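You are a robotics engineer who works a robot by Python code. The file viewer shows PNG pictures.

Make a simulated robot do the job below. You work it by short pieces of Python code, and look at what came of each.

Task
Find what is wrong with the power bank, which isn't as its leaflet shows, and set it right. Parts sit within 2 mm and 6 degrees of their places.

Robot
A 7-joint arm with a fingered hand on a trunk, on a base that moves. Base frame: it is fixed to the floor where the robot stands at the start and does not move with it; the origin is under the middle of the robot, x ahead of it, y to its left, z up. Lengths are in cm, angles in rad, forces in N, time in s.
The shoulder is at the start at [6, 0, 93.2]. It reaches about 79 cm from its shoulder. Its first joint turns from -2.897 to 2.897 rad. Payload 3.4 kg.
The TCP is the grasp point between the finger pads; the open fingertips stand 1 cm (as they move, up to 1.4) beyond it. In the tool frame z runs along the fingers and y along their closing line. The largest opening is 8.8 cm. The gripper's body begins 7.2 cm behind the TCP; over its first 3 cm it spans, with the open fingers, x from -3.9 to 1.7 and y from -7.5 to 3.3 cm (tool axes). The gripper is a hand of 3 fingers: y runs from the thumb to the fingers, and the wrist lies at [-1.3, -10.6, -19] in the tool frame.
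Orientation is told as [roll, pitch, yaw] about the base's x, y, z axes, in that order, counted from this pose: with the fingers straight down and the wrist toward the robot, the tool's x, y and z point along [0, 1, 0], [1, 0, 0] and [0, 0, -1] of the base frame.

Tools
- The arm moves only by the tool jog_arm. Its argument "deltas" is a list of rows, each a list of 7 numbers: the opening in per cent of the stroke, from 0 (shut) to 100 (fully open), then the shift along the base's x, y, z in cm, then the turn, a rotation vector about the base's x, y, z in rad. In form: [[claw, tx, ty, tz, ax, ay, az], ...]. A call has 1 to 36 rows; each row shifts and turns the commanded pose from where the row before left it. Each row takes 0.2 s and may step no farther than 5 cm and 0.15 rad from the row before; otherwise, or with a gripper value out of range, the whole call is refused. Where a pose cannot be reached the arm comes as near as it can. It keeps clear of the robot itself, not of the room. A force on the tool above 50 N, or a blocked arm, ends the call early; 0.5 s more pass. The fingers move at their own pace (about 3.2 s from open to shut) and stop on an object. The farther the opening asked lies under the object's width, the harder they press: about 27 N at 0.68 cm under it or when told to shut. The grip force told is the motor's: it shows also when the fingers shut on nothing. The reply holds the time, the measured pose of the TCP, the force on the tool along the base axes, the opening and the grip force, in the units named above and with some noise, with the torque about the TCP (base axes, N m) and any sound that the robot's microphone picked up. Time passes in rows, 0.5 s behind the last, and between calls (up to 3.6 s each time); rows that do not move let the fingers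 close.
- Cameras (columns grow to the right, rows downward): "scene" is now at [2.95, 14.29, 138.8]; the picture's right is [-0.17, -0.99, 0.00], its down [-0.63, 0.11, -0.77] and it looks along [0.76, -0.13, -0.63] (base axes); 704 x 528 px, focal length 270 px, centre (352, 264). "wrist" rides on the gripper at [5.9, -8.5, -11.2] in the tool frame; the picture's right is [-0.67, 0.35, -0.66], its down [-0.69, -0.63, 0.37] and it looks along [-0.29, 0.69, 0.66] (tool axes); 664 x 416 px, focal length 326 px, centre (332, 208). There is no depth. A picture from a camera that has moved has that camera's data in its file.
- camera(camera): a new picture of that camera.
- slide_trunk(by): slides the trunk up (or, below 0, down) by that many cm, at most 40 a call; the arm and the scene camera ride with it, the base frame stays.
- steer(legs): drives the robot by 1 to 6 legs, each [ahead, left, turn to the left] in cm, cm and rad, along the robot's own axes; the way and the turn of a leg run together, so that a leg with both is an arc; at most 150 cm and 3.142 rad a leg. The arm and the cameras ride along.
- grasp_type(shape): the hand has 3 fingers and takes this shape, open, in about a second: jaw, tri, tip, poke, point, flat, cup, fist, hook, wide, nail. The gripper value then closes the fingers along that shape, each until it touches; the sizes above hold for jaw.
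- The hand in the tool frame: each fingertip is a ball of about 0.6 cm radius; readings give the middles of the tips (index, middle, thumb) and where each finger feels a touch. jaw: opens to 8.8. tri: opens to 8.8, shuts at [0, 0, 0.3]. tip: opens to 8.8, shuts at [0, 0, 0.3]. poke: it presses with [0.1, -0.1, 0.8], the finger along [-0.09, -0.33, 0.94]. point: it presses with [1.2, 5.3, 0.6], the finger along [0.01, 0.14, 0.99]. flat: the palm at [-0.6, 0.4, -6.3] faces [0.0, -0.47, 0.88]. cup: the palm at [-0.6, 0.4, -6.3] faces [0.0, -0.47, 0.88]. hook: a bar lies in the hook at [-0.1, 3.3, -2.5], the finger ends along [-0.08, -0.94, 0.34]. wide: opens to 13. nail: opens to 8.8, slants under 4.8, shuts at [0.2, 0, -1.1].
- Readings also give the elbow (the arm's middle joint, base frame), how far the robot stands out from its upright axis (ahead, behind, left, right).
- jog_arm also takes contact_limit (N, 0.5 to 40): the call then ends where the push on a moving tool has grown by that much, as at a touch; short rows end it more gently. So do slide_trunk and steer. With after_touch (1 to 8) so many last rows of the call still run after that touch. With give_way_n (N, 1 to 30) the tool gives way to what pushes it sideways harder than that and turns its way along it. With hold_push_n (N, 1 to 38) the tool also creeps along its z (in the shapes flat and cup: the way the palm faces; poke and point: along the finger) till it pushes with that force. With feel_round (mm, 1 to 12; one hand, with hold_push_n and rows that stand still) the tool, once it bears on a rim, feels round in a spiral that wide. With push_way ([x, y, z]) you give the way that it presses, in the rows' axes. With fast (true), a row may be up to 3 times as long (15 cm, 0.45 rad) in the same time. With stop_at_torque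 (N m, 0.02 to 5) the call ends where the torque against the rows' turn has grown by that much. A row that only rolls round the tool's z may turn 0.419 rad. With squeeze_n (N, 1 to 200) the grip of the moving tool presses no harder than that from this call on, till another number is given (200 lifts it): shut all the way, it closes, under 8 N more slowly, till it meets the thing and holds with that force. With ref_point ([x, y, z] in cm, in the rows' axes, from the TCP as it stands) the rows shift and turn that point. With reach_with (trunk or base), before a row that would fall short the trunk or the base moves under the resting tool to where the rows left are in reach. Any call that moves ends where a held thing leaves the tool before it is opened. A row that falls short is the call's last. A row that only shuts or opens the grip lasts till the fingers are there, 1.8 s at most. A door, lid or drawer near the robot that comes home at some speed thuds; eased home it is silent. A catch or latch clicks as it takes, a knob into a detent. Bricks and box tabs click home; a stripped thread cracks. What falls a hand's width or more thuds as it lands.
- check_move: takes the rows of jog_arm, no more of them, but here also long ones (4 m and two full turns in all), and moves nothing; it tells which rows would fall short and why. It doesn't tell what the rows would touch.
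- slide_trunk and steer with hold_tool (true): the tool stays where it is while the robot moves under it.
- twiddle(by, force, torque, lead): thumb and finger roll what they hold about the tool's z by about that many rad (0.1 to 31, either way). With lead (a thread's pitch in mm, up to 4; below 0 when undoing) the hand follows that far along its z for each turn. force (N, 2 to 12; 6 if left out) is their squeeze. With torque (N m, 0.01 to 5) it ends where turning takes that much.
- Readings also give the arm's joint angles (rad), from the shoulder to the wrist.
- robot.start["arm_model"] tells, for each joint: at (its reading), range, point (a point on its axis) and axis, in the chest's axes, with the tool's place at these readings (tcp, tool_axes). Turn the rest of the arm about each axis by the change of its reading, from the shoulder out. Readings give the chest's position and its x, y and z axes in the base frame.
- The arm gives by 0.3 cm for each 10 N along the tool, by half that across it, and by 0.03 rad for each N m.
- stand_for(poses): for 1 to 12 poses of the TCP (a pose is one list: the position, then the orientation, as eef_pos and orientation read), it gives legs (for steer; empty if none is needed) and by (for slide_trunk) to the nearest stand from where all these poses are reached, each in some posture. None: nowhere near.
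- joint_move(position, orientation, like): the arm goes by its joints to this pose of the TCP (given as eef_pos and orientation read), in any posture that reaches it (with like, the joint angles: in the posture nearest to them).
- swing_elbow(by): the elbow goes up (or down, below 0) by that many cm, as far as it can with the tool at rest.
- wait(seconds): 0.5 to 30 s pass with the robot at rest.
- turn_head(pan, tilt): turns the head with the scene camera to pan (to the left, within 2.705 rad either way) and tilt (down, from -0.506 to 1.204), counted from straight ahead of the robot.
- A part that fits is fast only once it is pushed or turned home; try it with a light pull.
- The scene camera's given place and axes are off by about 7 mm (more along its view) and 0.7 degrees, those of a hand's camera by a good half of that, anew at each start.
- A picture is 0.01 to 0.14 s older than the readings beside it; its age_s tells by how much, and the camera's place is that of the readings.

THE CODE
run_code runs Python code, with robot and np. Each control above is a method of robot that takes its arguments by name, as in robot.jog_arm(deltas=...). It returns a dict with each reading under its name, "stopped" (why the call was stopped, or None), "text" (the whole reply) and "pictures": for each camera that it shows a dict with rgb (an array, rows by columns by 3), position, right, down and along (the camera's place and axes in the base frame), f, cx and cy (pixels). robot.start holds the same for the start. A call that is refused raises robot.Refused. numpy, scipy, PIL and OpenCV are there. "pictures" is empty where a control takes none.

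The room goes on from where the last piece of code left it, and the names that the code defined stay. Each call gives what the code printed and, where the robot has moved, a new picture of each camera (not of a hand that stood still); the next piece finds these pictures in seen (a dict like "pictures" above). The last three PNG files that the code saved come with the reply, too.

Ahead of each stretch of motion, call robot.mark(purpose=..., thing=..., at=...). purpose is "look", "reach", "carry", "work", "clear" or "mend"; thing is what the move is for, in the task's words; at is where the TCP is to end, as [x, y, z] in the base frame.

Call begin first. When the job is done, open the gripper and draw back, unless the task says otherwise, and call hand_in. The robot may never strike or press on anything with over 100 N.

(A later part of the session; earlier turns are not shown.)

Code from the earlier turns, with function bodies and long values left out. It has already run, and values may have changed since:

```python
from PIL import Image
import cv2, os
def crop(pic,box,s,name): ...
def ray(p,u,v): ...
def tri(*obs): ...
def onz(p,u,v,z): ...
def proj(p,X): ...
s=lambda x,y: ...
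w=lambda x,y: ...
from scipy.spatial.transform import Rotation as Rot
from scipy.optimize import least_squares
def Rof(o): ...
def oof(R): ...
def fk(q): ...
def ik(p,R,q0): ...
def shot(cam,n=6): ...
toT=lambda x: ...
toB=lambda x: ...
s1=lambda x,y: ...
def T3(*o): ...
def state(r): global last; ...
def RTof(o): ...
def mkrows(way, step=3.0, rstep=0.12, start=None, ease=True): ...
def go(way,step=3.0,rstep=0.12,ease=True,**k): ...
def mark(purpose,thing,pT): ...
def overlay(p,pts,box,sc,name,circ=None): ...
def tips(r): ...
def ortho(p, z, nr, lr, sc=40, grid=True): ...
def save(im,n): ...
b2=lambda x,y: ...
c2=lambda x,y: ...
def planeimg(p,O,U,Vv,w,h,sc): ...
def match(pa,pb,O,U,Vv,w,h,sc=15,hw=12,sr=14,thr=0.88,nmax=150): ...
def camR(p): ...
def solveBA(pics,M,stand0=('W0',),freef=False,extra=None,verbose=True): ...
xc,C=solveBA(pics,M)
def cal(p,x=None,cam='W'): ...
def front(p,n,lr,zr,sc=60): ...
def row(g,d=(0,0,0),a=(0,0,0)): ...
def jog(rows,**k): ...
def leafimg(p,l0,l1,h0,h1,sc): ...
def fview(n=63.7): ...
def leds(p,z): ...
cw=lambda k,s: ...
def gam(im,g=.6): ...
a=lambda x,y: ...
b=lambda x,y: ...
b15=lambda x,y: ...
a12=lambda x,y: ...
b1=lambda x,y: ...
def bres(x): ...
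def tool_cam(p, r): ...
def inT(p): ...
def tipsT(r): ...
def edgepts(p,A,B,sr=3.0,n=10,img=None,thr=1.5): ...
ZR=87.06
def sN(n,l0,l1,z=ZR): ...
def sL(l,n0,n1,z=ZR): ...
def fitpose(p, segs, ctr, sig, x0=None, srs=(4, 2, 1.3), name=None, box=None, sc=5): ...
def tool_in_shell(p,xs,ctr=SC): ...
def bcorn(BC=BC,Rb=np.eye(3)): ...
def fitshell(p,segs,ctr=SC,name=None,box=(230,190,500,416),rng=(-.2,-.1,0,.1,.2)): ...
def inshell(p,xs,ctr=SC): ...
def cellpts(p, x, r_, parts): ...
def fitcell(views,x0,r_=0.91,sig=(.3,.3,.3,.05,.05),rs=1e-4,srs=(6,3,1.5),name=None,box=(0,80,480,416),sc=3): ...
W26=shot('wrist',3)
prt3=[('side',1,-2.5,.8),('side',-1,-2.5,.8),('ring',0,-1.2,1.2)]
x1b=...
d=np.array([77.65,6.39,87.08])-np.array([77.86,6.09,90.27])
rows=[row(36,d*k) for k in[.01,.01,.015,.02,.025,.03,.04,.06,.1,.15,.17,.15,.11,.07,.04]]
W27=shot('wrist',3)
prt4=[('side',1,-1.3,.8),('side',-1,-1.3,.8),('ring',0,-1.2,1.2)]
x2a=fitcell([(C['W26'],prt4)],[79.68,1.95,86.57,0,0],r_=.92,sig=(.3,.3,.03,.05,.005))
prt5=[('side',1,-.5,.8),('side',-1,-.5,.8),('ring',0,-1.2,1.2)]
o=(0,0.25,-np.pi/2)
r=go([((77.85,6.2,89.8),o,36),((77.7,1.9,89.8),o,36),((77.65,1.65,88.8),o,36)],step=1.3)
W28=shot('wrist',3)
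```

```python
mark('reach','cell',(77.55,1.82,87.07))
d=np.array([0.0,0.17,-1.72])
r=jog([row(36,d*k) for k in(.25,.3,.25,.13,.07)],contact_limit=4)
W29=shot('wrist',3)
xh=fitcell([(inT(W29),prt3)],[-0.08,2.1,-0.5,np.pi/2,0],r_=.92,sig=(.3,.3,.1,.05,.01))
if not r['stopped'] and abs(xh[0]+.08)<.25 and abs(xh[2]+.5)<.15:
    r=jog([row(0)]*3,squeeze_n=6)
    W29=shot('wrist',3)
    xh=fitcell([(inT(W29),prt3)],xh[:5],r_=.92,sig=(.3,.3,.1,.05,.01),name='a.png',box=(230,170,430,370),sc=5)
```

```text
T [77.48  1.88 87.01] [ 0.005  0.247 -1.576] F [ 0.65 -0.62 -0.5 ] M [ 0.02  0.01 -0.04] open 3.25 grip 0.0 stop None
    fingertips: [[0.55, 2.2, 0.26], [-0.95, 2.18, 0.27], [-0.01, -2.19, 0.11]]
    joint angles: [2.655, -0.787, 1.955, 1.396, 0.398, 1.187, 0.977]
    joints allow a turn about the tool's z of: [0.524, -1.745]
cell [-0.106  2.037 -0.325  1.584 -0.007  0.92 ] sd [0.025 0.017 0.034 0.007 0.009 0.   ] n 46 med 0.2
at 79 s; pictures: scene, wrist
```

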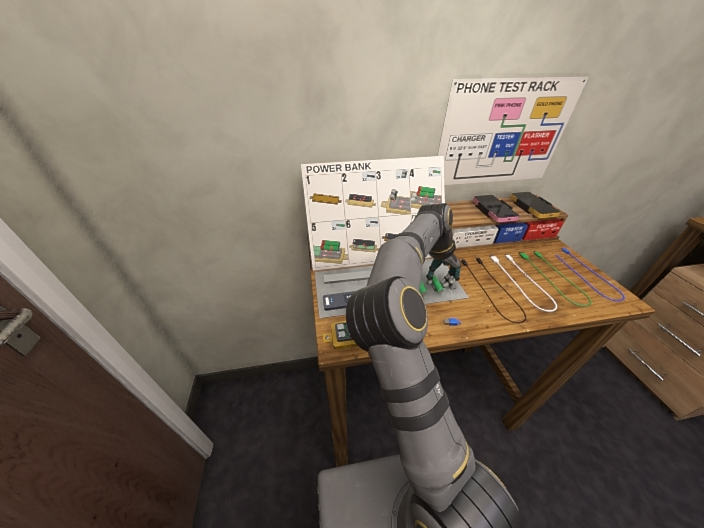

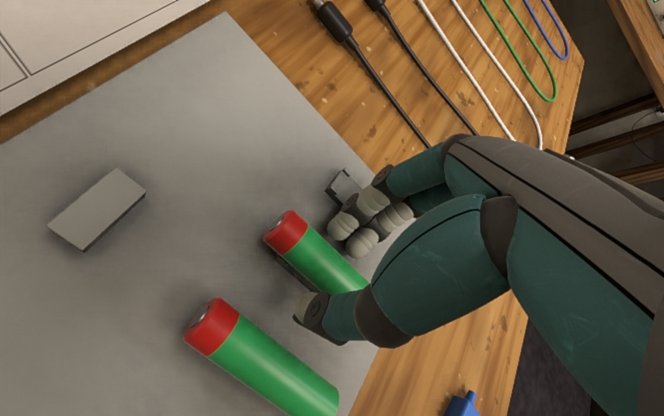

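```python
prt6=[('side',1,-1.0,.8),('side',-1,-1.0,.8),('ring',0,-1.3,1.3)]
xh=fitcell([(inT(W29),prt6)],xh[:5],r_=.92,sig=(.3,.3,.3,.01,.01))
r=jog([row(25,(0,-0.03,0.12))]+[row(0)]*3,squeeze_n=6)
W30=shot('wrist',3)
xh=fitcell([(inT(W30),prt6)],xh[:5],r_=.92,sig=(.3,.3,.3,.05,.01),name='a.png',box=(230,170,430,370),sc=5)
```

```text
cell [-0.1    2.035 -0.333  1.586 -0.009  0.92 ] sd [0.034 0.02  0.047 0.007 0.008 0.   ] n 30 med 0.19
T [77.38  1.76 87.25] [ 0.005  0.247 -1.574] F [-0.21 -0.61  0.1 ] M [-0.03  0.01  0.02] open 1.29 grip 5.9 stop None
    mean force: [-0.27, -0.3, 1.32]
    fingertips: [[0.49, 1.25, 0.29], [-0.99, 1.21, 0.46], [-0.03, -1.39, 0.16]]
    touch: [[0.51, 0.77, 0.47], [-0.97, 0.77, 0.5], [-0.02, -1.02, 0.3]]
    joint angles: [2.655, -0.785, 1.953, 1.395, 0.396, 1.19, 0.976]
    joints allow a turn about the tool's z of: [0.524, -1.745]
cell [-0.127  2.083 -0.448  1.573 -0.007  0.92 ] sd [0.034 0.02  0.048 0.009 0.009 0.   ] n 30 med 0.2
at 81 s; pictures: scene, wrist, a.png
```

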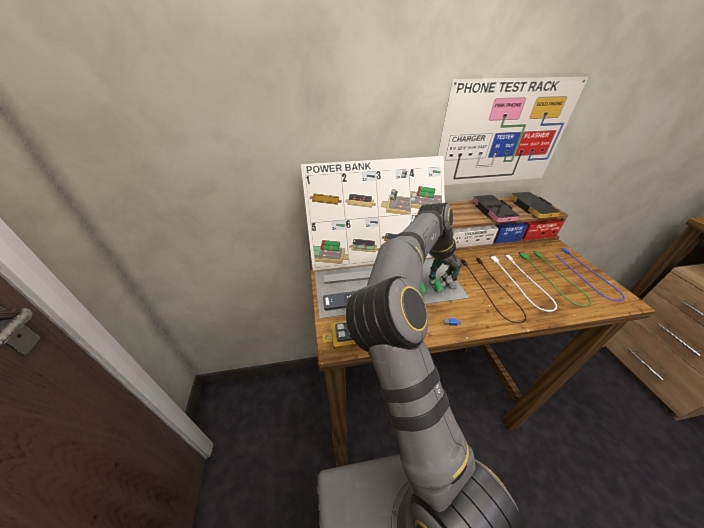

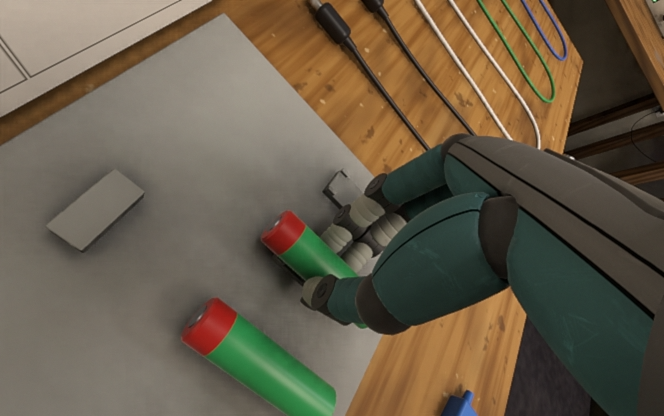

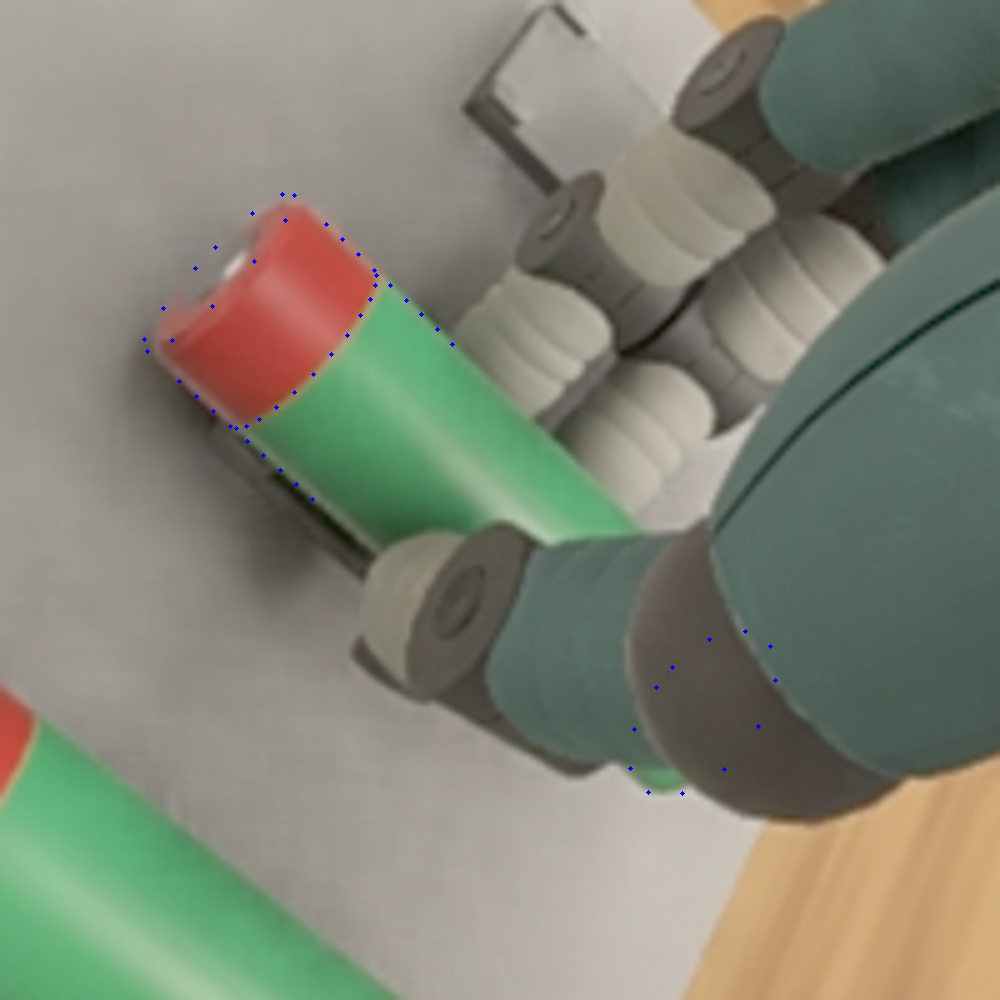

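```python
mark('carry','cell',(67.2,24.95,88.2))
r=jog([row(0,(0,0,0.3)),row(0,(0,0,0.7)),row(0,(0,0,1.0)),row(0,(-0.2,0.3,1.0))])
W31=shot('wrist',3)
prt7=[('side',1,-1.0,.8),('side',-1,-1.0,.8),('ring',0,-1.3,1.3)]
print([proj(inT(W31),cellpts(inT(W31),xh,.92,[('side',s_,-.1,0)])[0]) for s_ in(1,-1)])
xh=fitcell([(inT(W31),prt7)],xh[:5],r_=.92,sig=(.3,.3,.3,.05,.05),name='a.png',box=(230,170,430,370),sc=5)
way=[((75.5,7,91.5),(0,0.25,-1.3),0),((68.5,22,91.5),(0,0.25,-0.15),0),((67.2,24.95,89.6),(0,0.25,0),0)]
print(robot.check_move(deltas=mkrows(way+[((67.2,24.95,88),(0,0.25,0),0)]))['text'])
```

```text
T [77.25  2.13 90.19] [ 0.005  0.247 -1.576] F [0.52 0.61 0.  ] M [-0.01  0.01 -0.01] open 1.29 grip 6.3 stop None
    fingertips: [[0.49, 1.25, 0.29], [-0.99, 1.21, 0.46], [0.1, -1.36, 0.37]]
    touch: [[0.48, 0.77, 0.39], [-0.88, 0.7, 0.5], [0.07, -0.97, 0.35]]
    joint angles: [2.644, -0.756, 1.918, 1.342, 0.377, 1.267, 0.972]
    joints allow a turn about the tool's z of: [0.524, -1.745]
[array([[306.4131, 225.4208]]), array([[277.6687, 256.6662]])]
cell [ 0.39   1.922 -0.956  1.549  0.032  0.92 ] sd [0.032 0.023 0.042 0.013 0.016 0.   ] n 30 med 0.08
every row is in reach
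fingertips at the last pose, as now bent (base frame): [[72.9, 0.9, 87.4], [72.4, -0.5, 87.3], [70.4, 1.3, 88.0]]
at 82 s; pictures: scene, wrist, a.png
```

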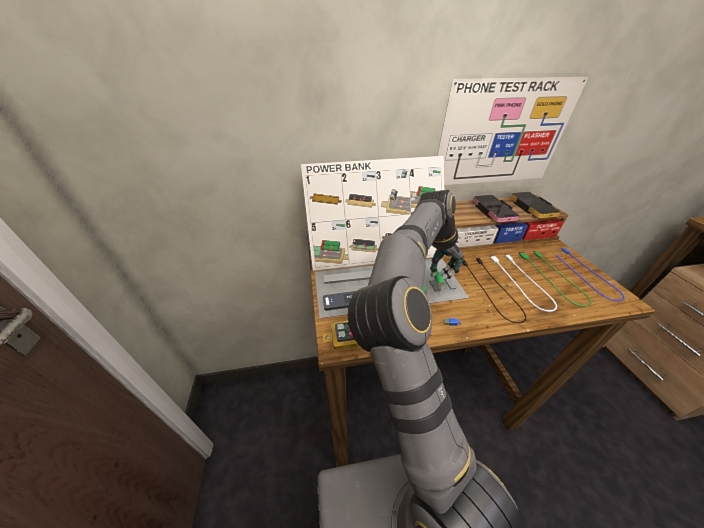

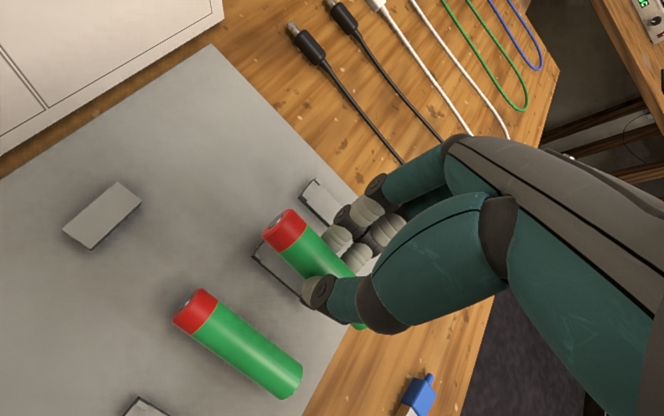

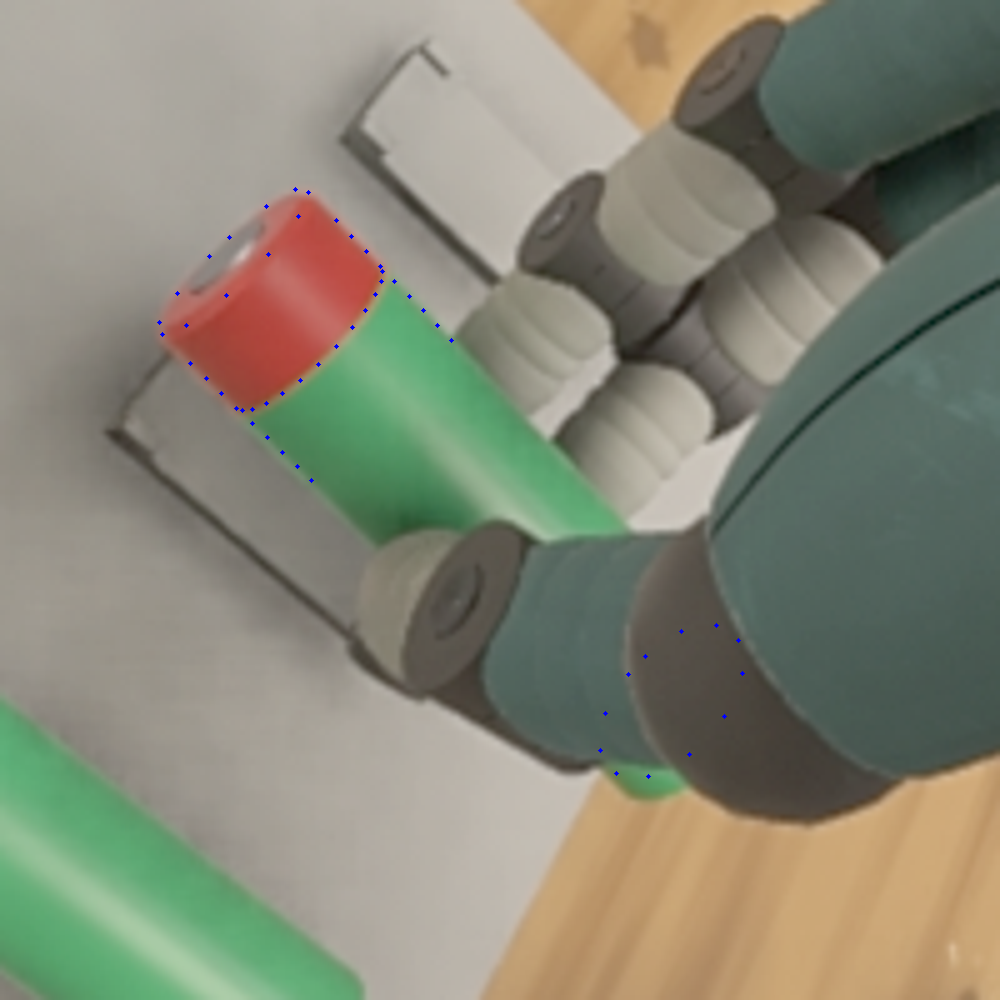

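```python
def fitcell2(p,parts,x0,sig,srs=(4,2,1.3),name=None,box=(230,170,430,370),sc=5,extra=None):
    # x: ring middle (3), yaw, rise, radius, place of the minus rim
    x=np.array(x0,float);xp=x.copy();sig=np.array(sig);I=gam(p['rgb'],.6).astype(float)
    pts=lambda x:cellpts(p,x,x[5],[(k[0],x[6],*k[2:]) if k[1]=='end' else k for k in parts])
    for sr in srs:
        X,Tn=pts(x);e=[]
        for i,(Xi,Ti) in enumerate(zip(X,Tn)):
            o=edgepts(p,Xi,Xi+Ti*.001,sr,2,I)
            if o: e.append((i,o[0][1],o[0][2]))
        i,U,N=[np.array(k) for k in zip(*e)]
        raw=lambda x:((proj(p,pts(x)[0][i])-U)*N).sum(1)
        def f(x):
            e=raw(x)/(0.3*max(1,sr/1.5));return np.r_[np.sign(e)*np.sqrt(3*np.log1p(e*e/3)),(x-xp)/sig,extra(x) if extra else []]
        s_=least_squares(f,x,x_scale=sig);x=s_.x
    print('cell',x.round(3),'sd',np.sqrt(np.diag(np.linalg.inv(s_.jac.T@s_.jac))).round(3),'n',len(raw(x)),'med',np.median(abs(raw(x))).round(2))
    if name:
        im=np.array(Image.fromarray(I.astype(np.uint8)).crop(box).resize(((box[2]-box[0])*sc,(box[3]-box[1])*sc),Image.BICUBIC))
        for u in proj(p,pts(x)[0]): cv2.circle(im,tuple(((u-box[:2])*sc).round().astype(int).tolist()),2,(0,0,255),-1)
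        save(im,name)
    return x
pf=[('side',1,-5,.8),('side',-1,-5,.8),('ring',0,-1.3,1.3),('ring','end',-1.3,1.3)]
fitcell2(cal(W31),pf,[79.65,6.62,86.6,0,0,.9,-5.35],[.3,.3,.01,.03,.003,.03,.2],name='a.png',box=(160,270,320,410),sc=6)
fitcell2(C['W26'],[('side',1,-1,.8),('side',-1,-5,.8),('ring',0,-1.3,1.3),('ring','end',-1.3,1.3)],[79.65,1.95,86.6,0,0,.9,-5.35],[.3,.3,.01,.03,.003,.03,.2])
fitcell2(C['W16'],pf,[79.9,6.62,86.6,0,0,.9,-5.35],[.3,.3,.01,.03,.003,.03,.2])
ph=[('side',1,-2.8,.8),('side',-1,-1.6,.8),('ring',0,-1.3,1.3),('ring','end',-1.3,-0.75),('side',-1,-5.3,-5.0)]
touchy=lambda y:(lambda x:[(x[0]-x[1]/np.tan(x[3])-y)/.015])
xh=fitcell2(inT(W31),ph,[-.12,2.1,-.38,np.pi/2,0.03,.89,-5.38],[.3,.3,.3,.02,.1,.03,.03],extra=touchy(-.115),name='b.png')
```

```text
cell [79.627  6.578 86.6   -0.004  0.     0.887 -5.488] sd [0.005 0.003 0.01  0.001 0.003 0.002 0.013] n 82 med 0.1
cell [79.691  1.96  86.6    0.001  0.     0.929 -5.426] sd [0.007 0.008 0.01  0.003 0.003 0.004 0.016] n 57 med 0.08
cell [79.859  6.589 86.6   -0.005 -0.     0.915 -5.405] sd [0.005 0.005 0.01  0.002 0.003 0.002 0.007] n 76 med 0.08
cell [-0.033  2.094 -0.392  1.532  0.025  0.879 -5.371] sd [0.02  0.014 0.027 0.005 0.008 0.003 0.026] n 56 med 0.15
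at 82 s; pictures: a.png, b.png
```

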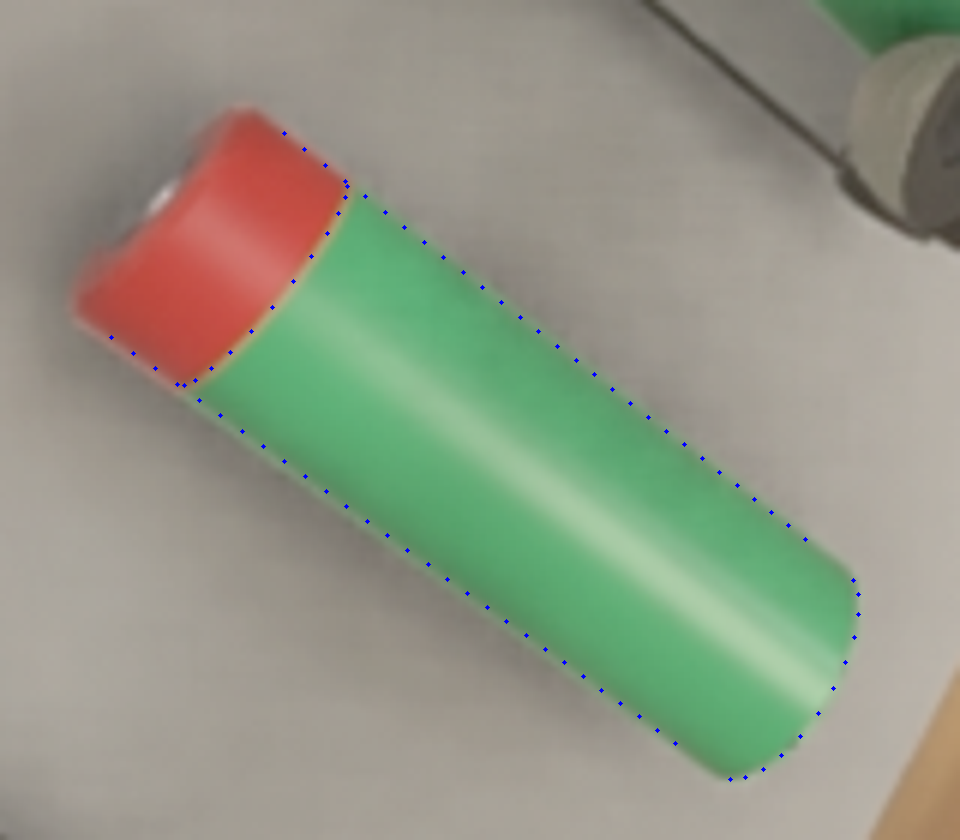

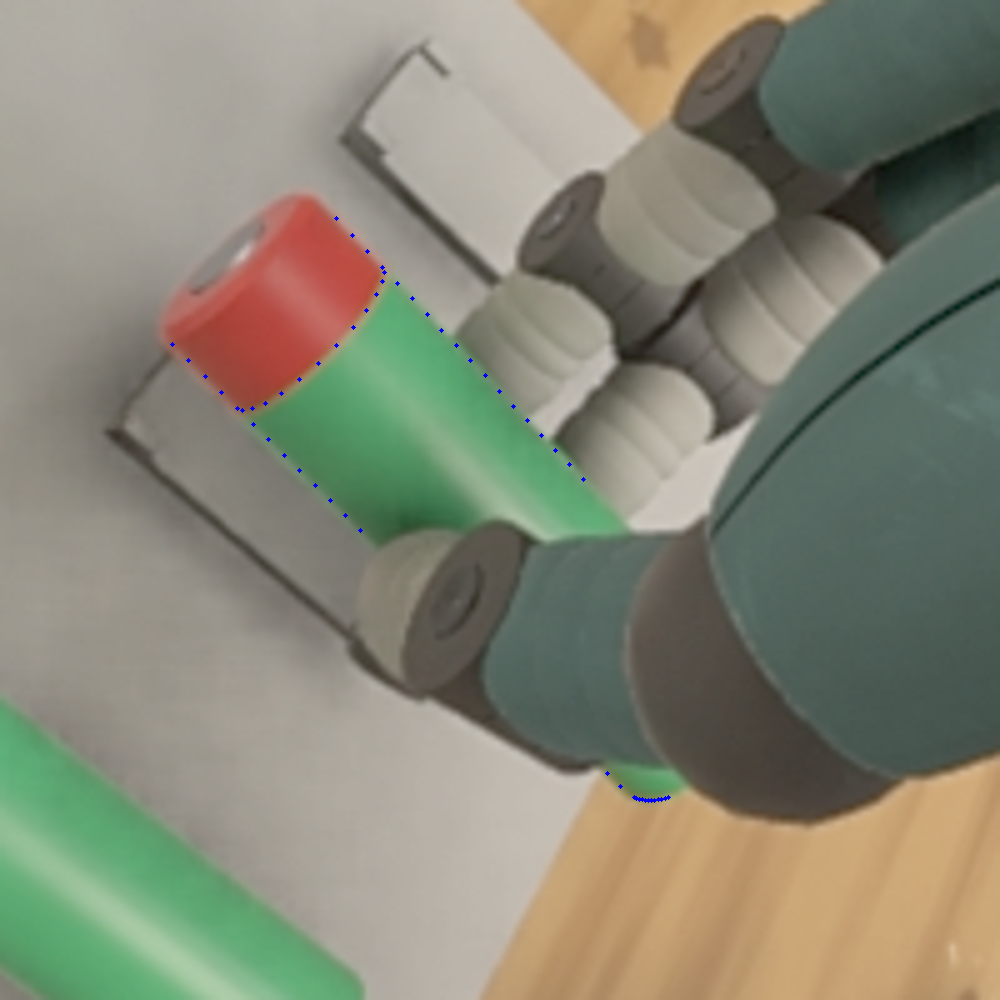

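```python
def axis_of(x): return np.array([np.cos(x[3])*np.cos(x[4]),np.sin(x[3])*np.cos(x[4]),np.sin(x[4])])
def cellgoal(xh,mid,pitch,rise):
    Rp=Rot.from_euler('y',pitch).as_matrix();a=Rp@axis_of(xh);b=np.array([0,np.cos(rise),np.sin(rise)])
    R=Rot.from_rotvec(np.cross(a,b)).as_matrix()@Rp
    return np.array(mid)-R@(xh[:3]-2.21*axis_of(xh)),R
tg,Rg=cellgoal(xh,(66.97,24.85,89.0),0.25,0.04);og=Rot.from_matrix(Rg).as_euler('xyz');print(tg,og)
r=go(way[:2]+[(tg,og,0)],step=3.0)
W32=shot('wrist',4);C['W32']=cal(W32)
save(gam(ortho(C['W32'],87.06,(62,70),(13,33),65)),'a.png')
crop(gam(W32['rgb'],.7),(150,120,480,416),4,'b.png')
```

```text
[67.1893 24.963  89.4072] [0.0261 0.2476 0.0498]
T [67.33 25.11 89.46] [0.026 0.253 0.051] F [-0.56 -0.52 -0.5 ] M [-0.01  0.02  0.  ] open 1.22 grip 6.1 stop None
    fingertips: [[0.49, 1.25, 0.29], [-0.99, 1.21, 0.46], [0.03, -1.5, 0.31]]
    touch: [[0.49, 0.8, 0.46], [-1.0, 0.82, 0.48], [0.04, -1.03, 0.24]]
    joint angles: [0.949, -0.258, 0.96, 2.082, 0.326, 0.834, -0.18]
    joints allow a turn about the tool's z of: [2.269, -2.443]
at 86 s; pictures: scene, wrist, a.png, b.png
```

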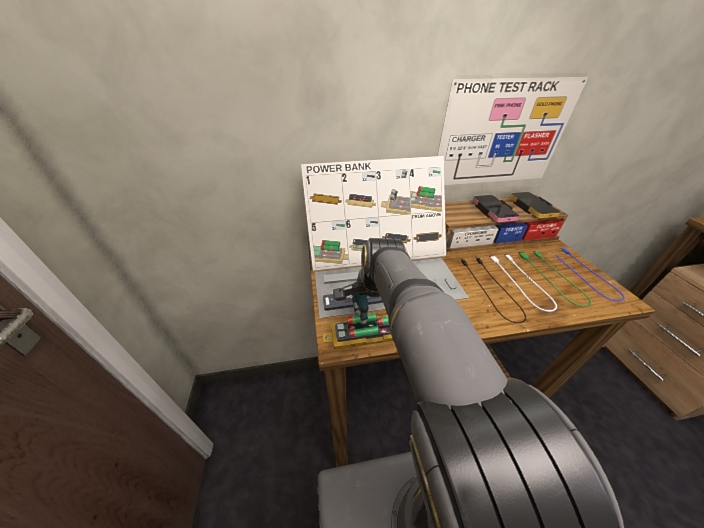

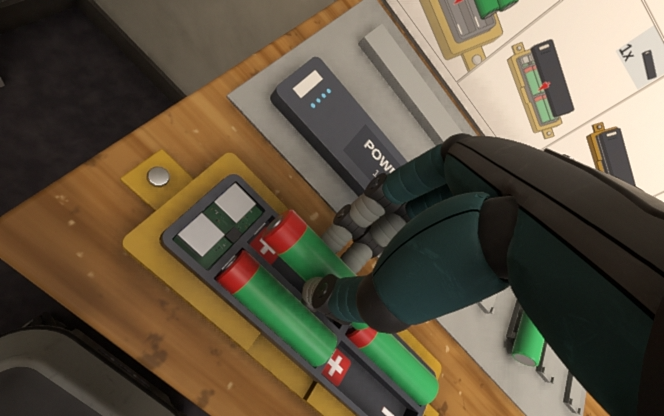

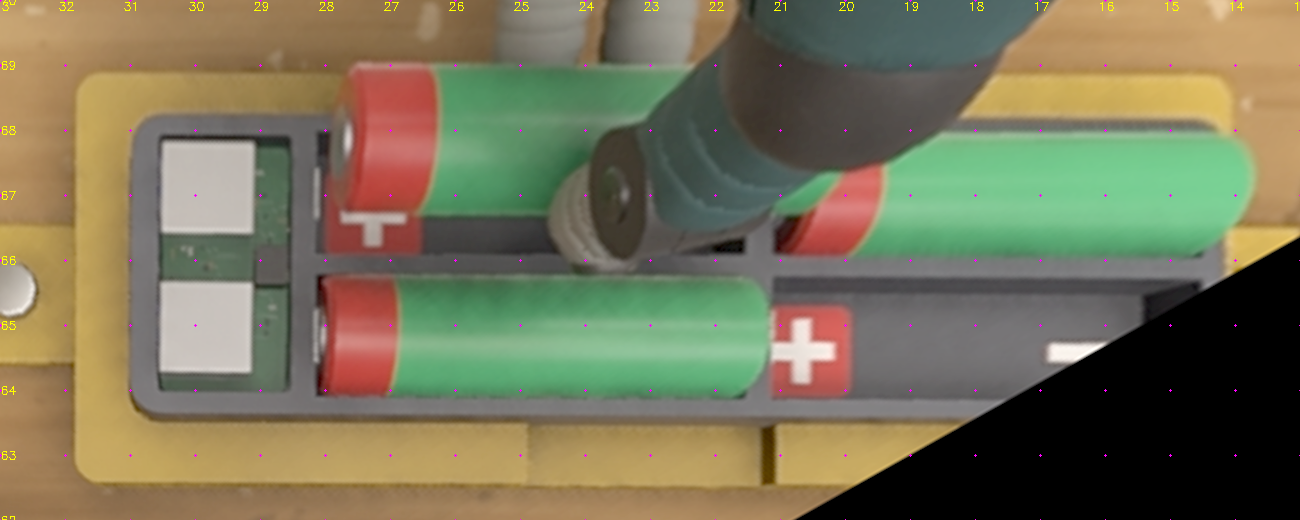

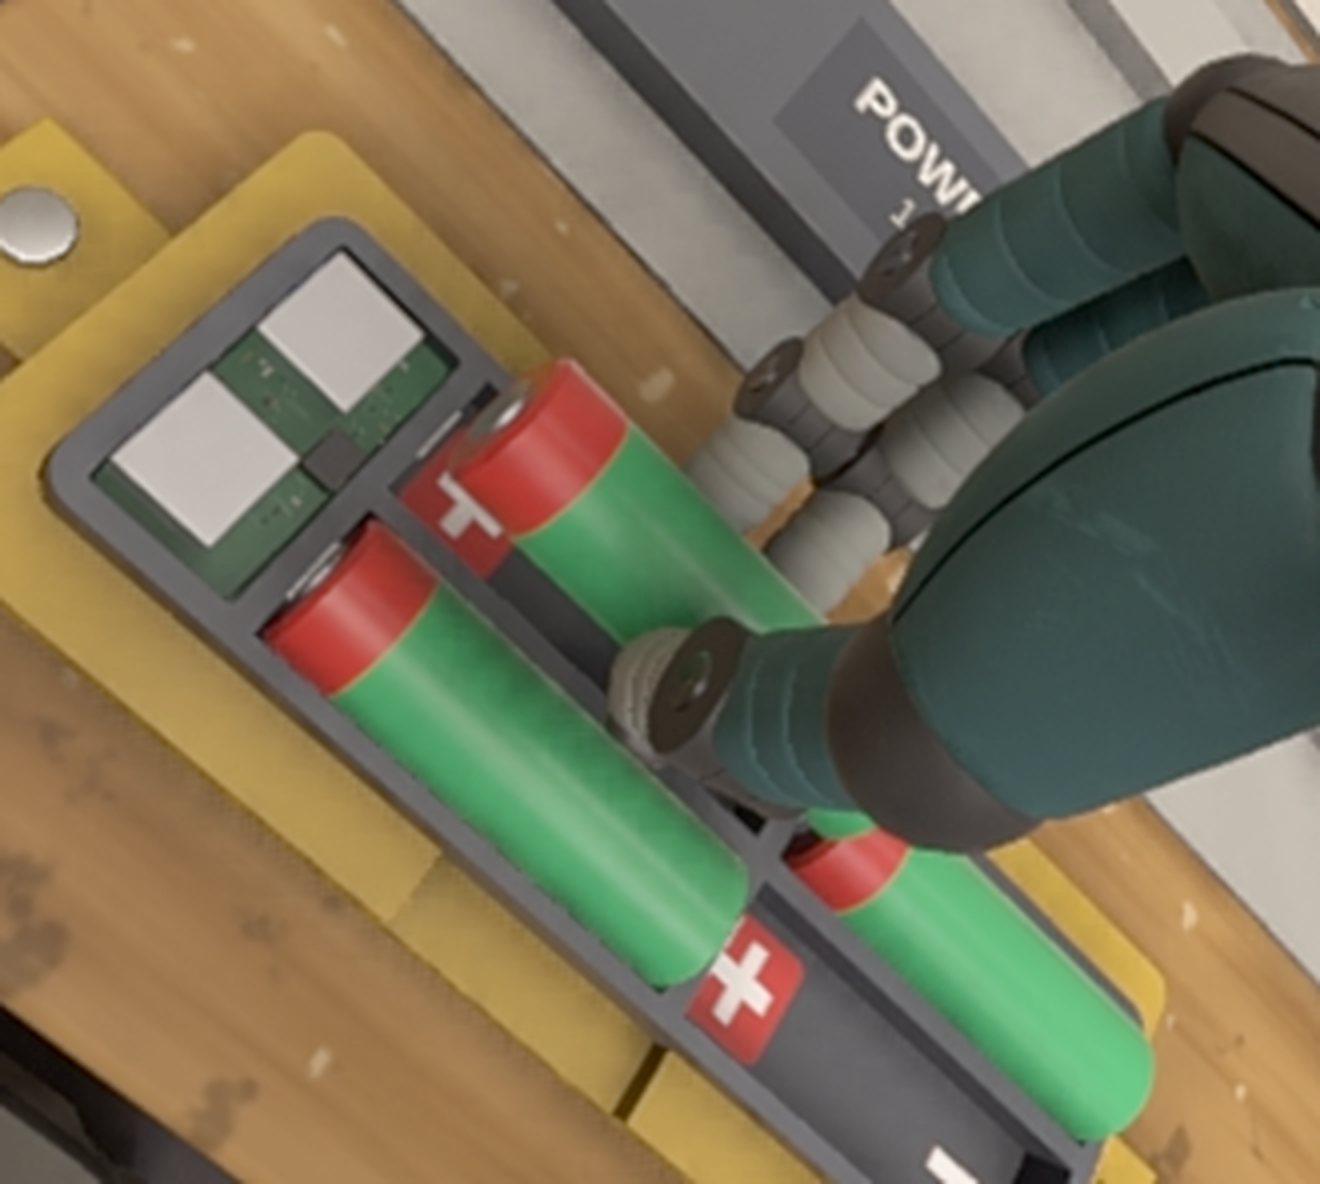

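```python
SS2=[sL(30.965,64.3,67.6),sN(68.19,30.3,28.1),sN(63.92,30.3,28.7),sL(28.48,64.1,65.3),sL(28.48,66.3,67.7),sN(63.83,27.7,22.2),sN(63.83,20.8,18.5),sN(65.73,20.8,15.2),sN(66.03,27.9,25.5),sL(28.12,63.9,64.25),sL(28.12,65.3,65.65)]
SM=toB([65.89,24.8,ZR])
def cell_state(W,xh,segs,bay,name='b.png',box=(150,150,480,416)):
    p=cal(W);xs=fitshell(p,segs,SM,name=name,box=box);t,R=tool_in_shell(p,xs,SM)
    a=R@axis_of(xh);m=t+R@xh[:3]-2.21*a;dn=np.array([0,0,-1.])+a*a[2]
    print('tool',t,Rot.from_matrix(R).as_euler('xyz'));print('mid',m,'axis',a)
    print('red bottom',m+3.25*a+.9*dn-[bay[0],bay[1]+3.29,ZR],'minus bottom',m-3.25*a+.9*dn-[bay[0],bay[1]-3.29,ZR])
    return t,R
BAY1=(66.97,24.825)
xh2=fitcell2(inT(W32),ph,np.r_[xh[:5],.89,-5.41],[.3,.3,.3,.02,.1,.03,.02],extra=touchy(-.115),srs=(2,1.3),name='a.png')
t,R=cell_state(W32,xh2,SS2,BAY1)
```

```text
cell [-0.101  2.106 -0.367  1.565  0.057  0.916 -5.403] sd [0.019 0.013 0.026 0.004 0.006 0.003 0.019] n 57 med 0.21
fit [ 0.022  0.04   0.061  0.003  0.002 -0.004] sd [0.005 0.003 0.018 0.002 0.002 0.001] n 102 med 0.21
tool [67.1631 24.9985 89.4506] [0.0243 0.2489 0.0534]
mid [66.9358 24.8978 88.9978] axis [-0.0273  0.9966  0.0777]
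red bottom [-0.1249  0.0914  1.2958] minus bottom [0.0527 0.1935 0.7907]
at 86 s; pictures: a.png, b.png
```

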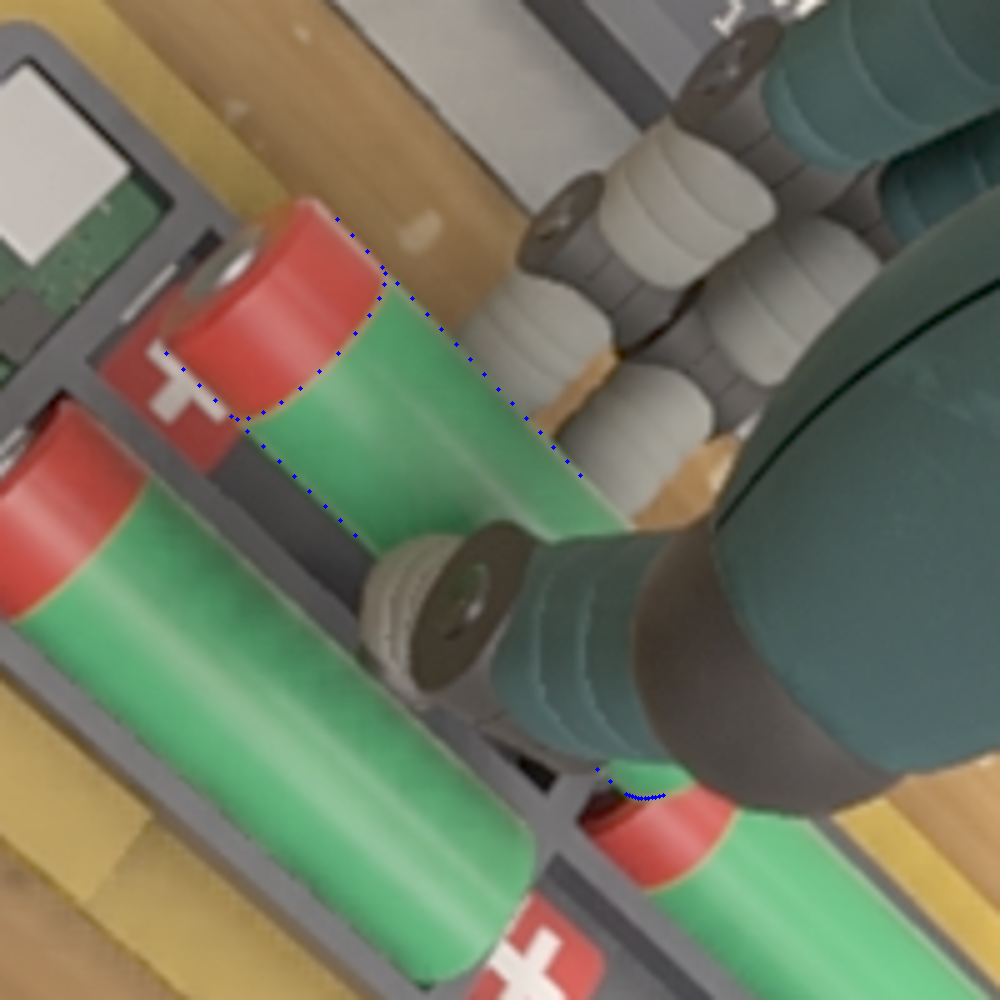

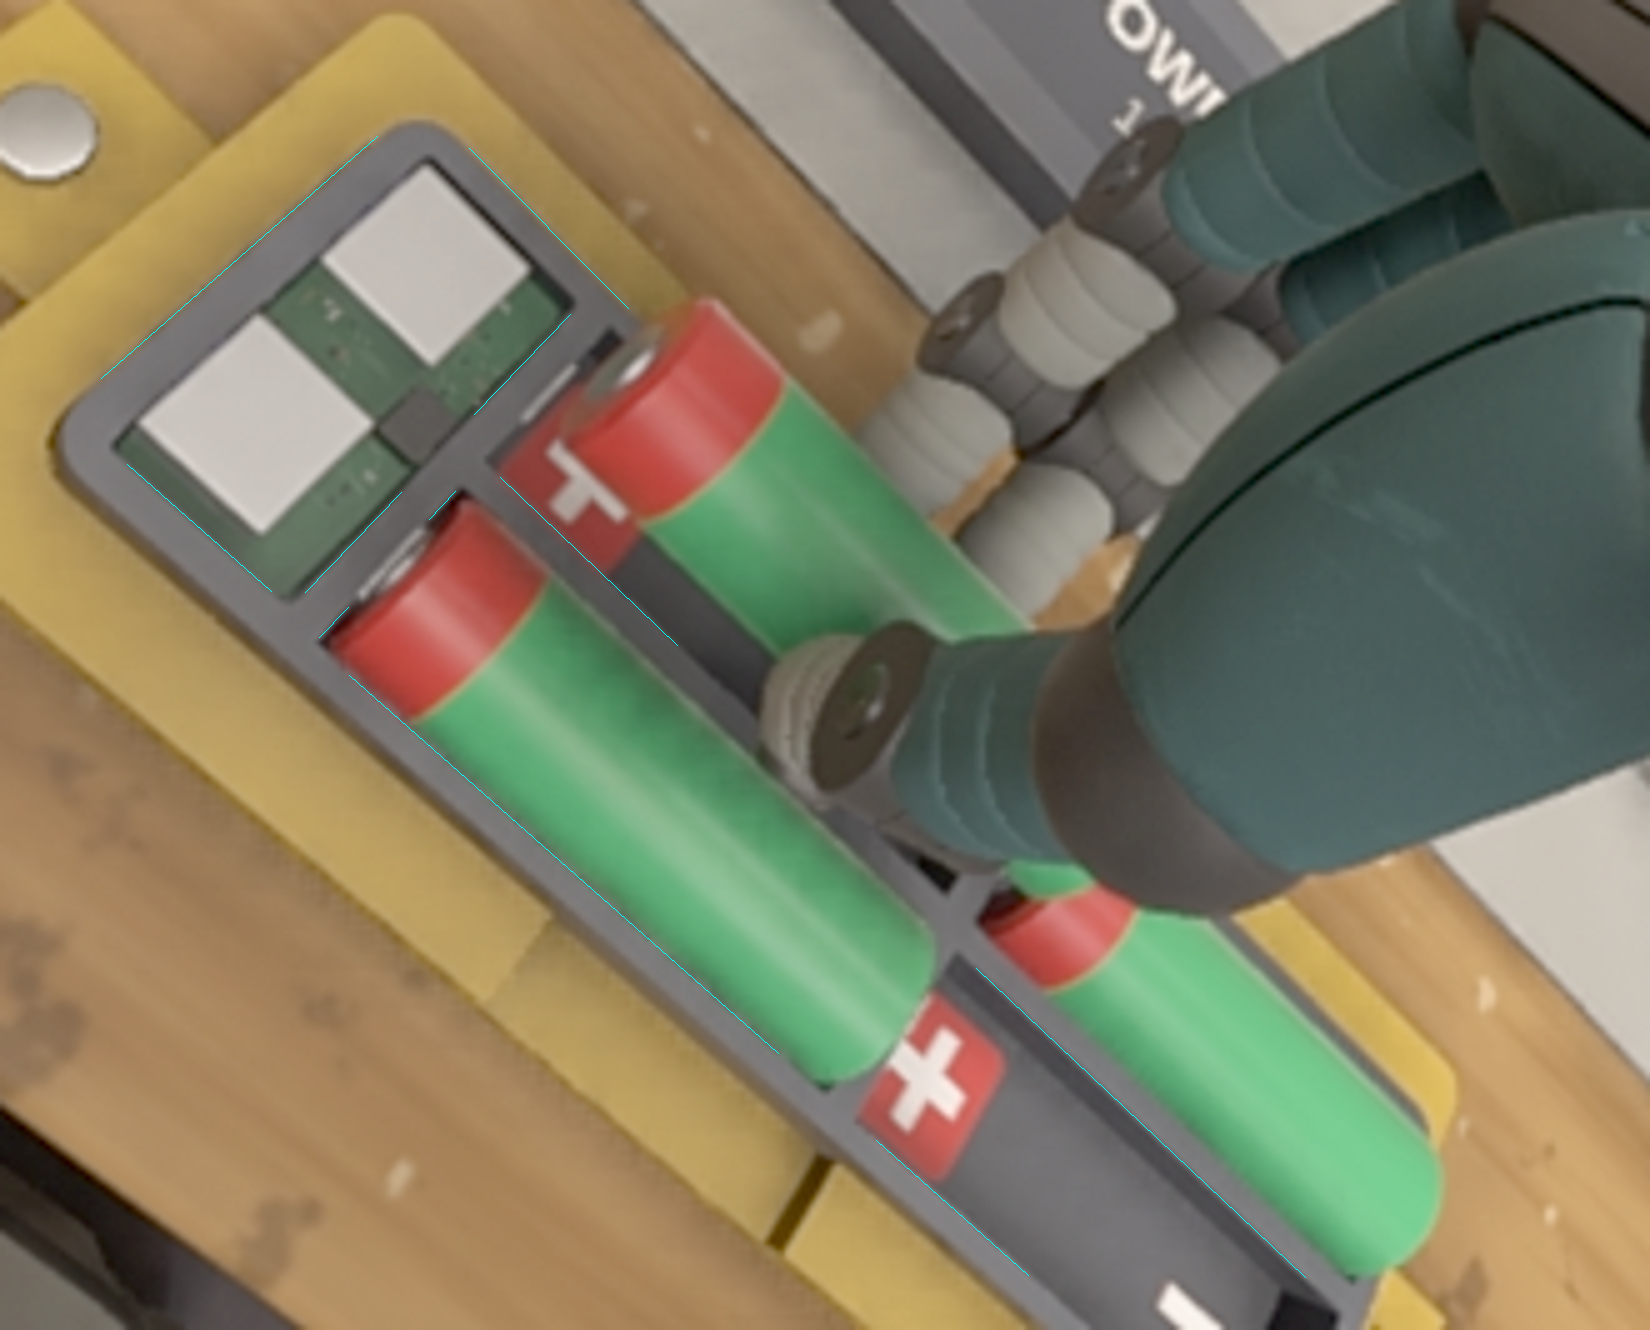

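```python
xh=xh2
def step_to(t,R,tg,Rg,fr,g=0):
    d=tg-t;a_=Rot.from_matrix(Rg@R.T).as_rotvec();return [row(g,d*k,a_*k) for k in fr]
t1,R1=cellgoal(xh,(66.97,24.88,88.03),0.25,0.07)
t2,R2=cellgoal(xh,(66.97,24.76,87.98),0.25,0.06)
r=jog(step_to(t,R,t1,R1,(.35,.35,.2,.1))+step_to(t1,R1,t2,R2,(1,))+[row(0)]*3)
W33=shot('wrist',4)
ph2=[('side',1,-2.8,.8),('side',-1,-1.6,.8),('ring',0,-1.3,1.3),('ring','end',-1.3,-0.75),('side',-1,-5.3,-5.0)]
xh2=fitcell2(inT(W33),ph2,xh,[.3,.3,.3,.02,.1,.005,.02],extra=touchy(-.115),srs=(2,1.3),name='a.png')
SS3=SS2[:8]+SS2[9:]
t,R=cell_state(W33,xh2,SS3,BAY1)
```

```text
T [67.18 24.82 88.37] [0.013 0.245 0.026] F [ 0.24  0.51 -0.1 ] M [-0.03 -0.01 -0.01] open 1.31 grip 5.9 stop None
    mean force: [-0.17, 0.44, -0.87]
    fingertips: [[0.39, 1.18, 0.36], [-0.87, 1.16, 0.4], [0.13, -1.41, 0.23]]
    touch: [[0.54, 0.81, 0.35], [-0.8, 0.81, 0.59], [-0.01, -1.01, 0.34]]
    joint angles: [0.96, -0.257, 0.984, 2.112, 0.302, 0.787, -0.141]
    joints allow a turn about the tool's z of: [2.269, -2.618]
cell [-0.02   2.133 -0.34   1.523  0.038  0.919 -5.413] sd [0.018 0.013 0.025 0.004 0.006 0.003 0.019] n 53 med 0.1
fit [ 0.077  0.008 -0.013  0.003  0.003 -0.002] sd [0.005 0.003 0.016 0.002 0.002 0.001] n 94 med 0.19
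tool [67.1837 24.828  88.3663] [0.0083 0.2425 0.0264]
mid [66.9623 24.7525 87.9835] axis [0.0308 0.999  0.0337]
red bottom [ 0.0935 -0.0856  0.134 ] minus bottom [-0.107   0.0012 -0.0849]
at 87 s; pictures: scene, wrist, a.png, b.png
```

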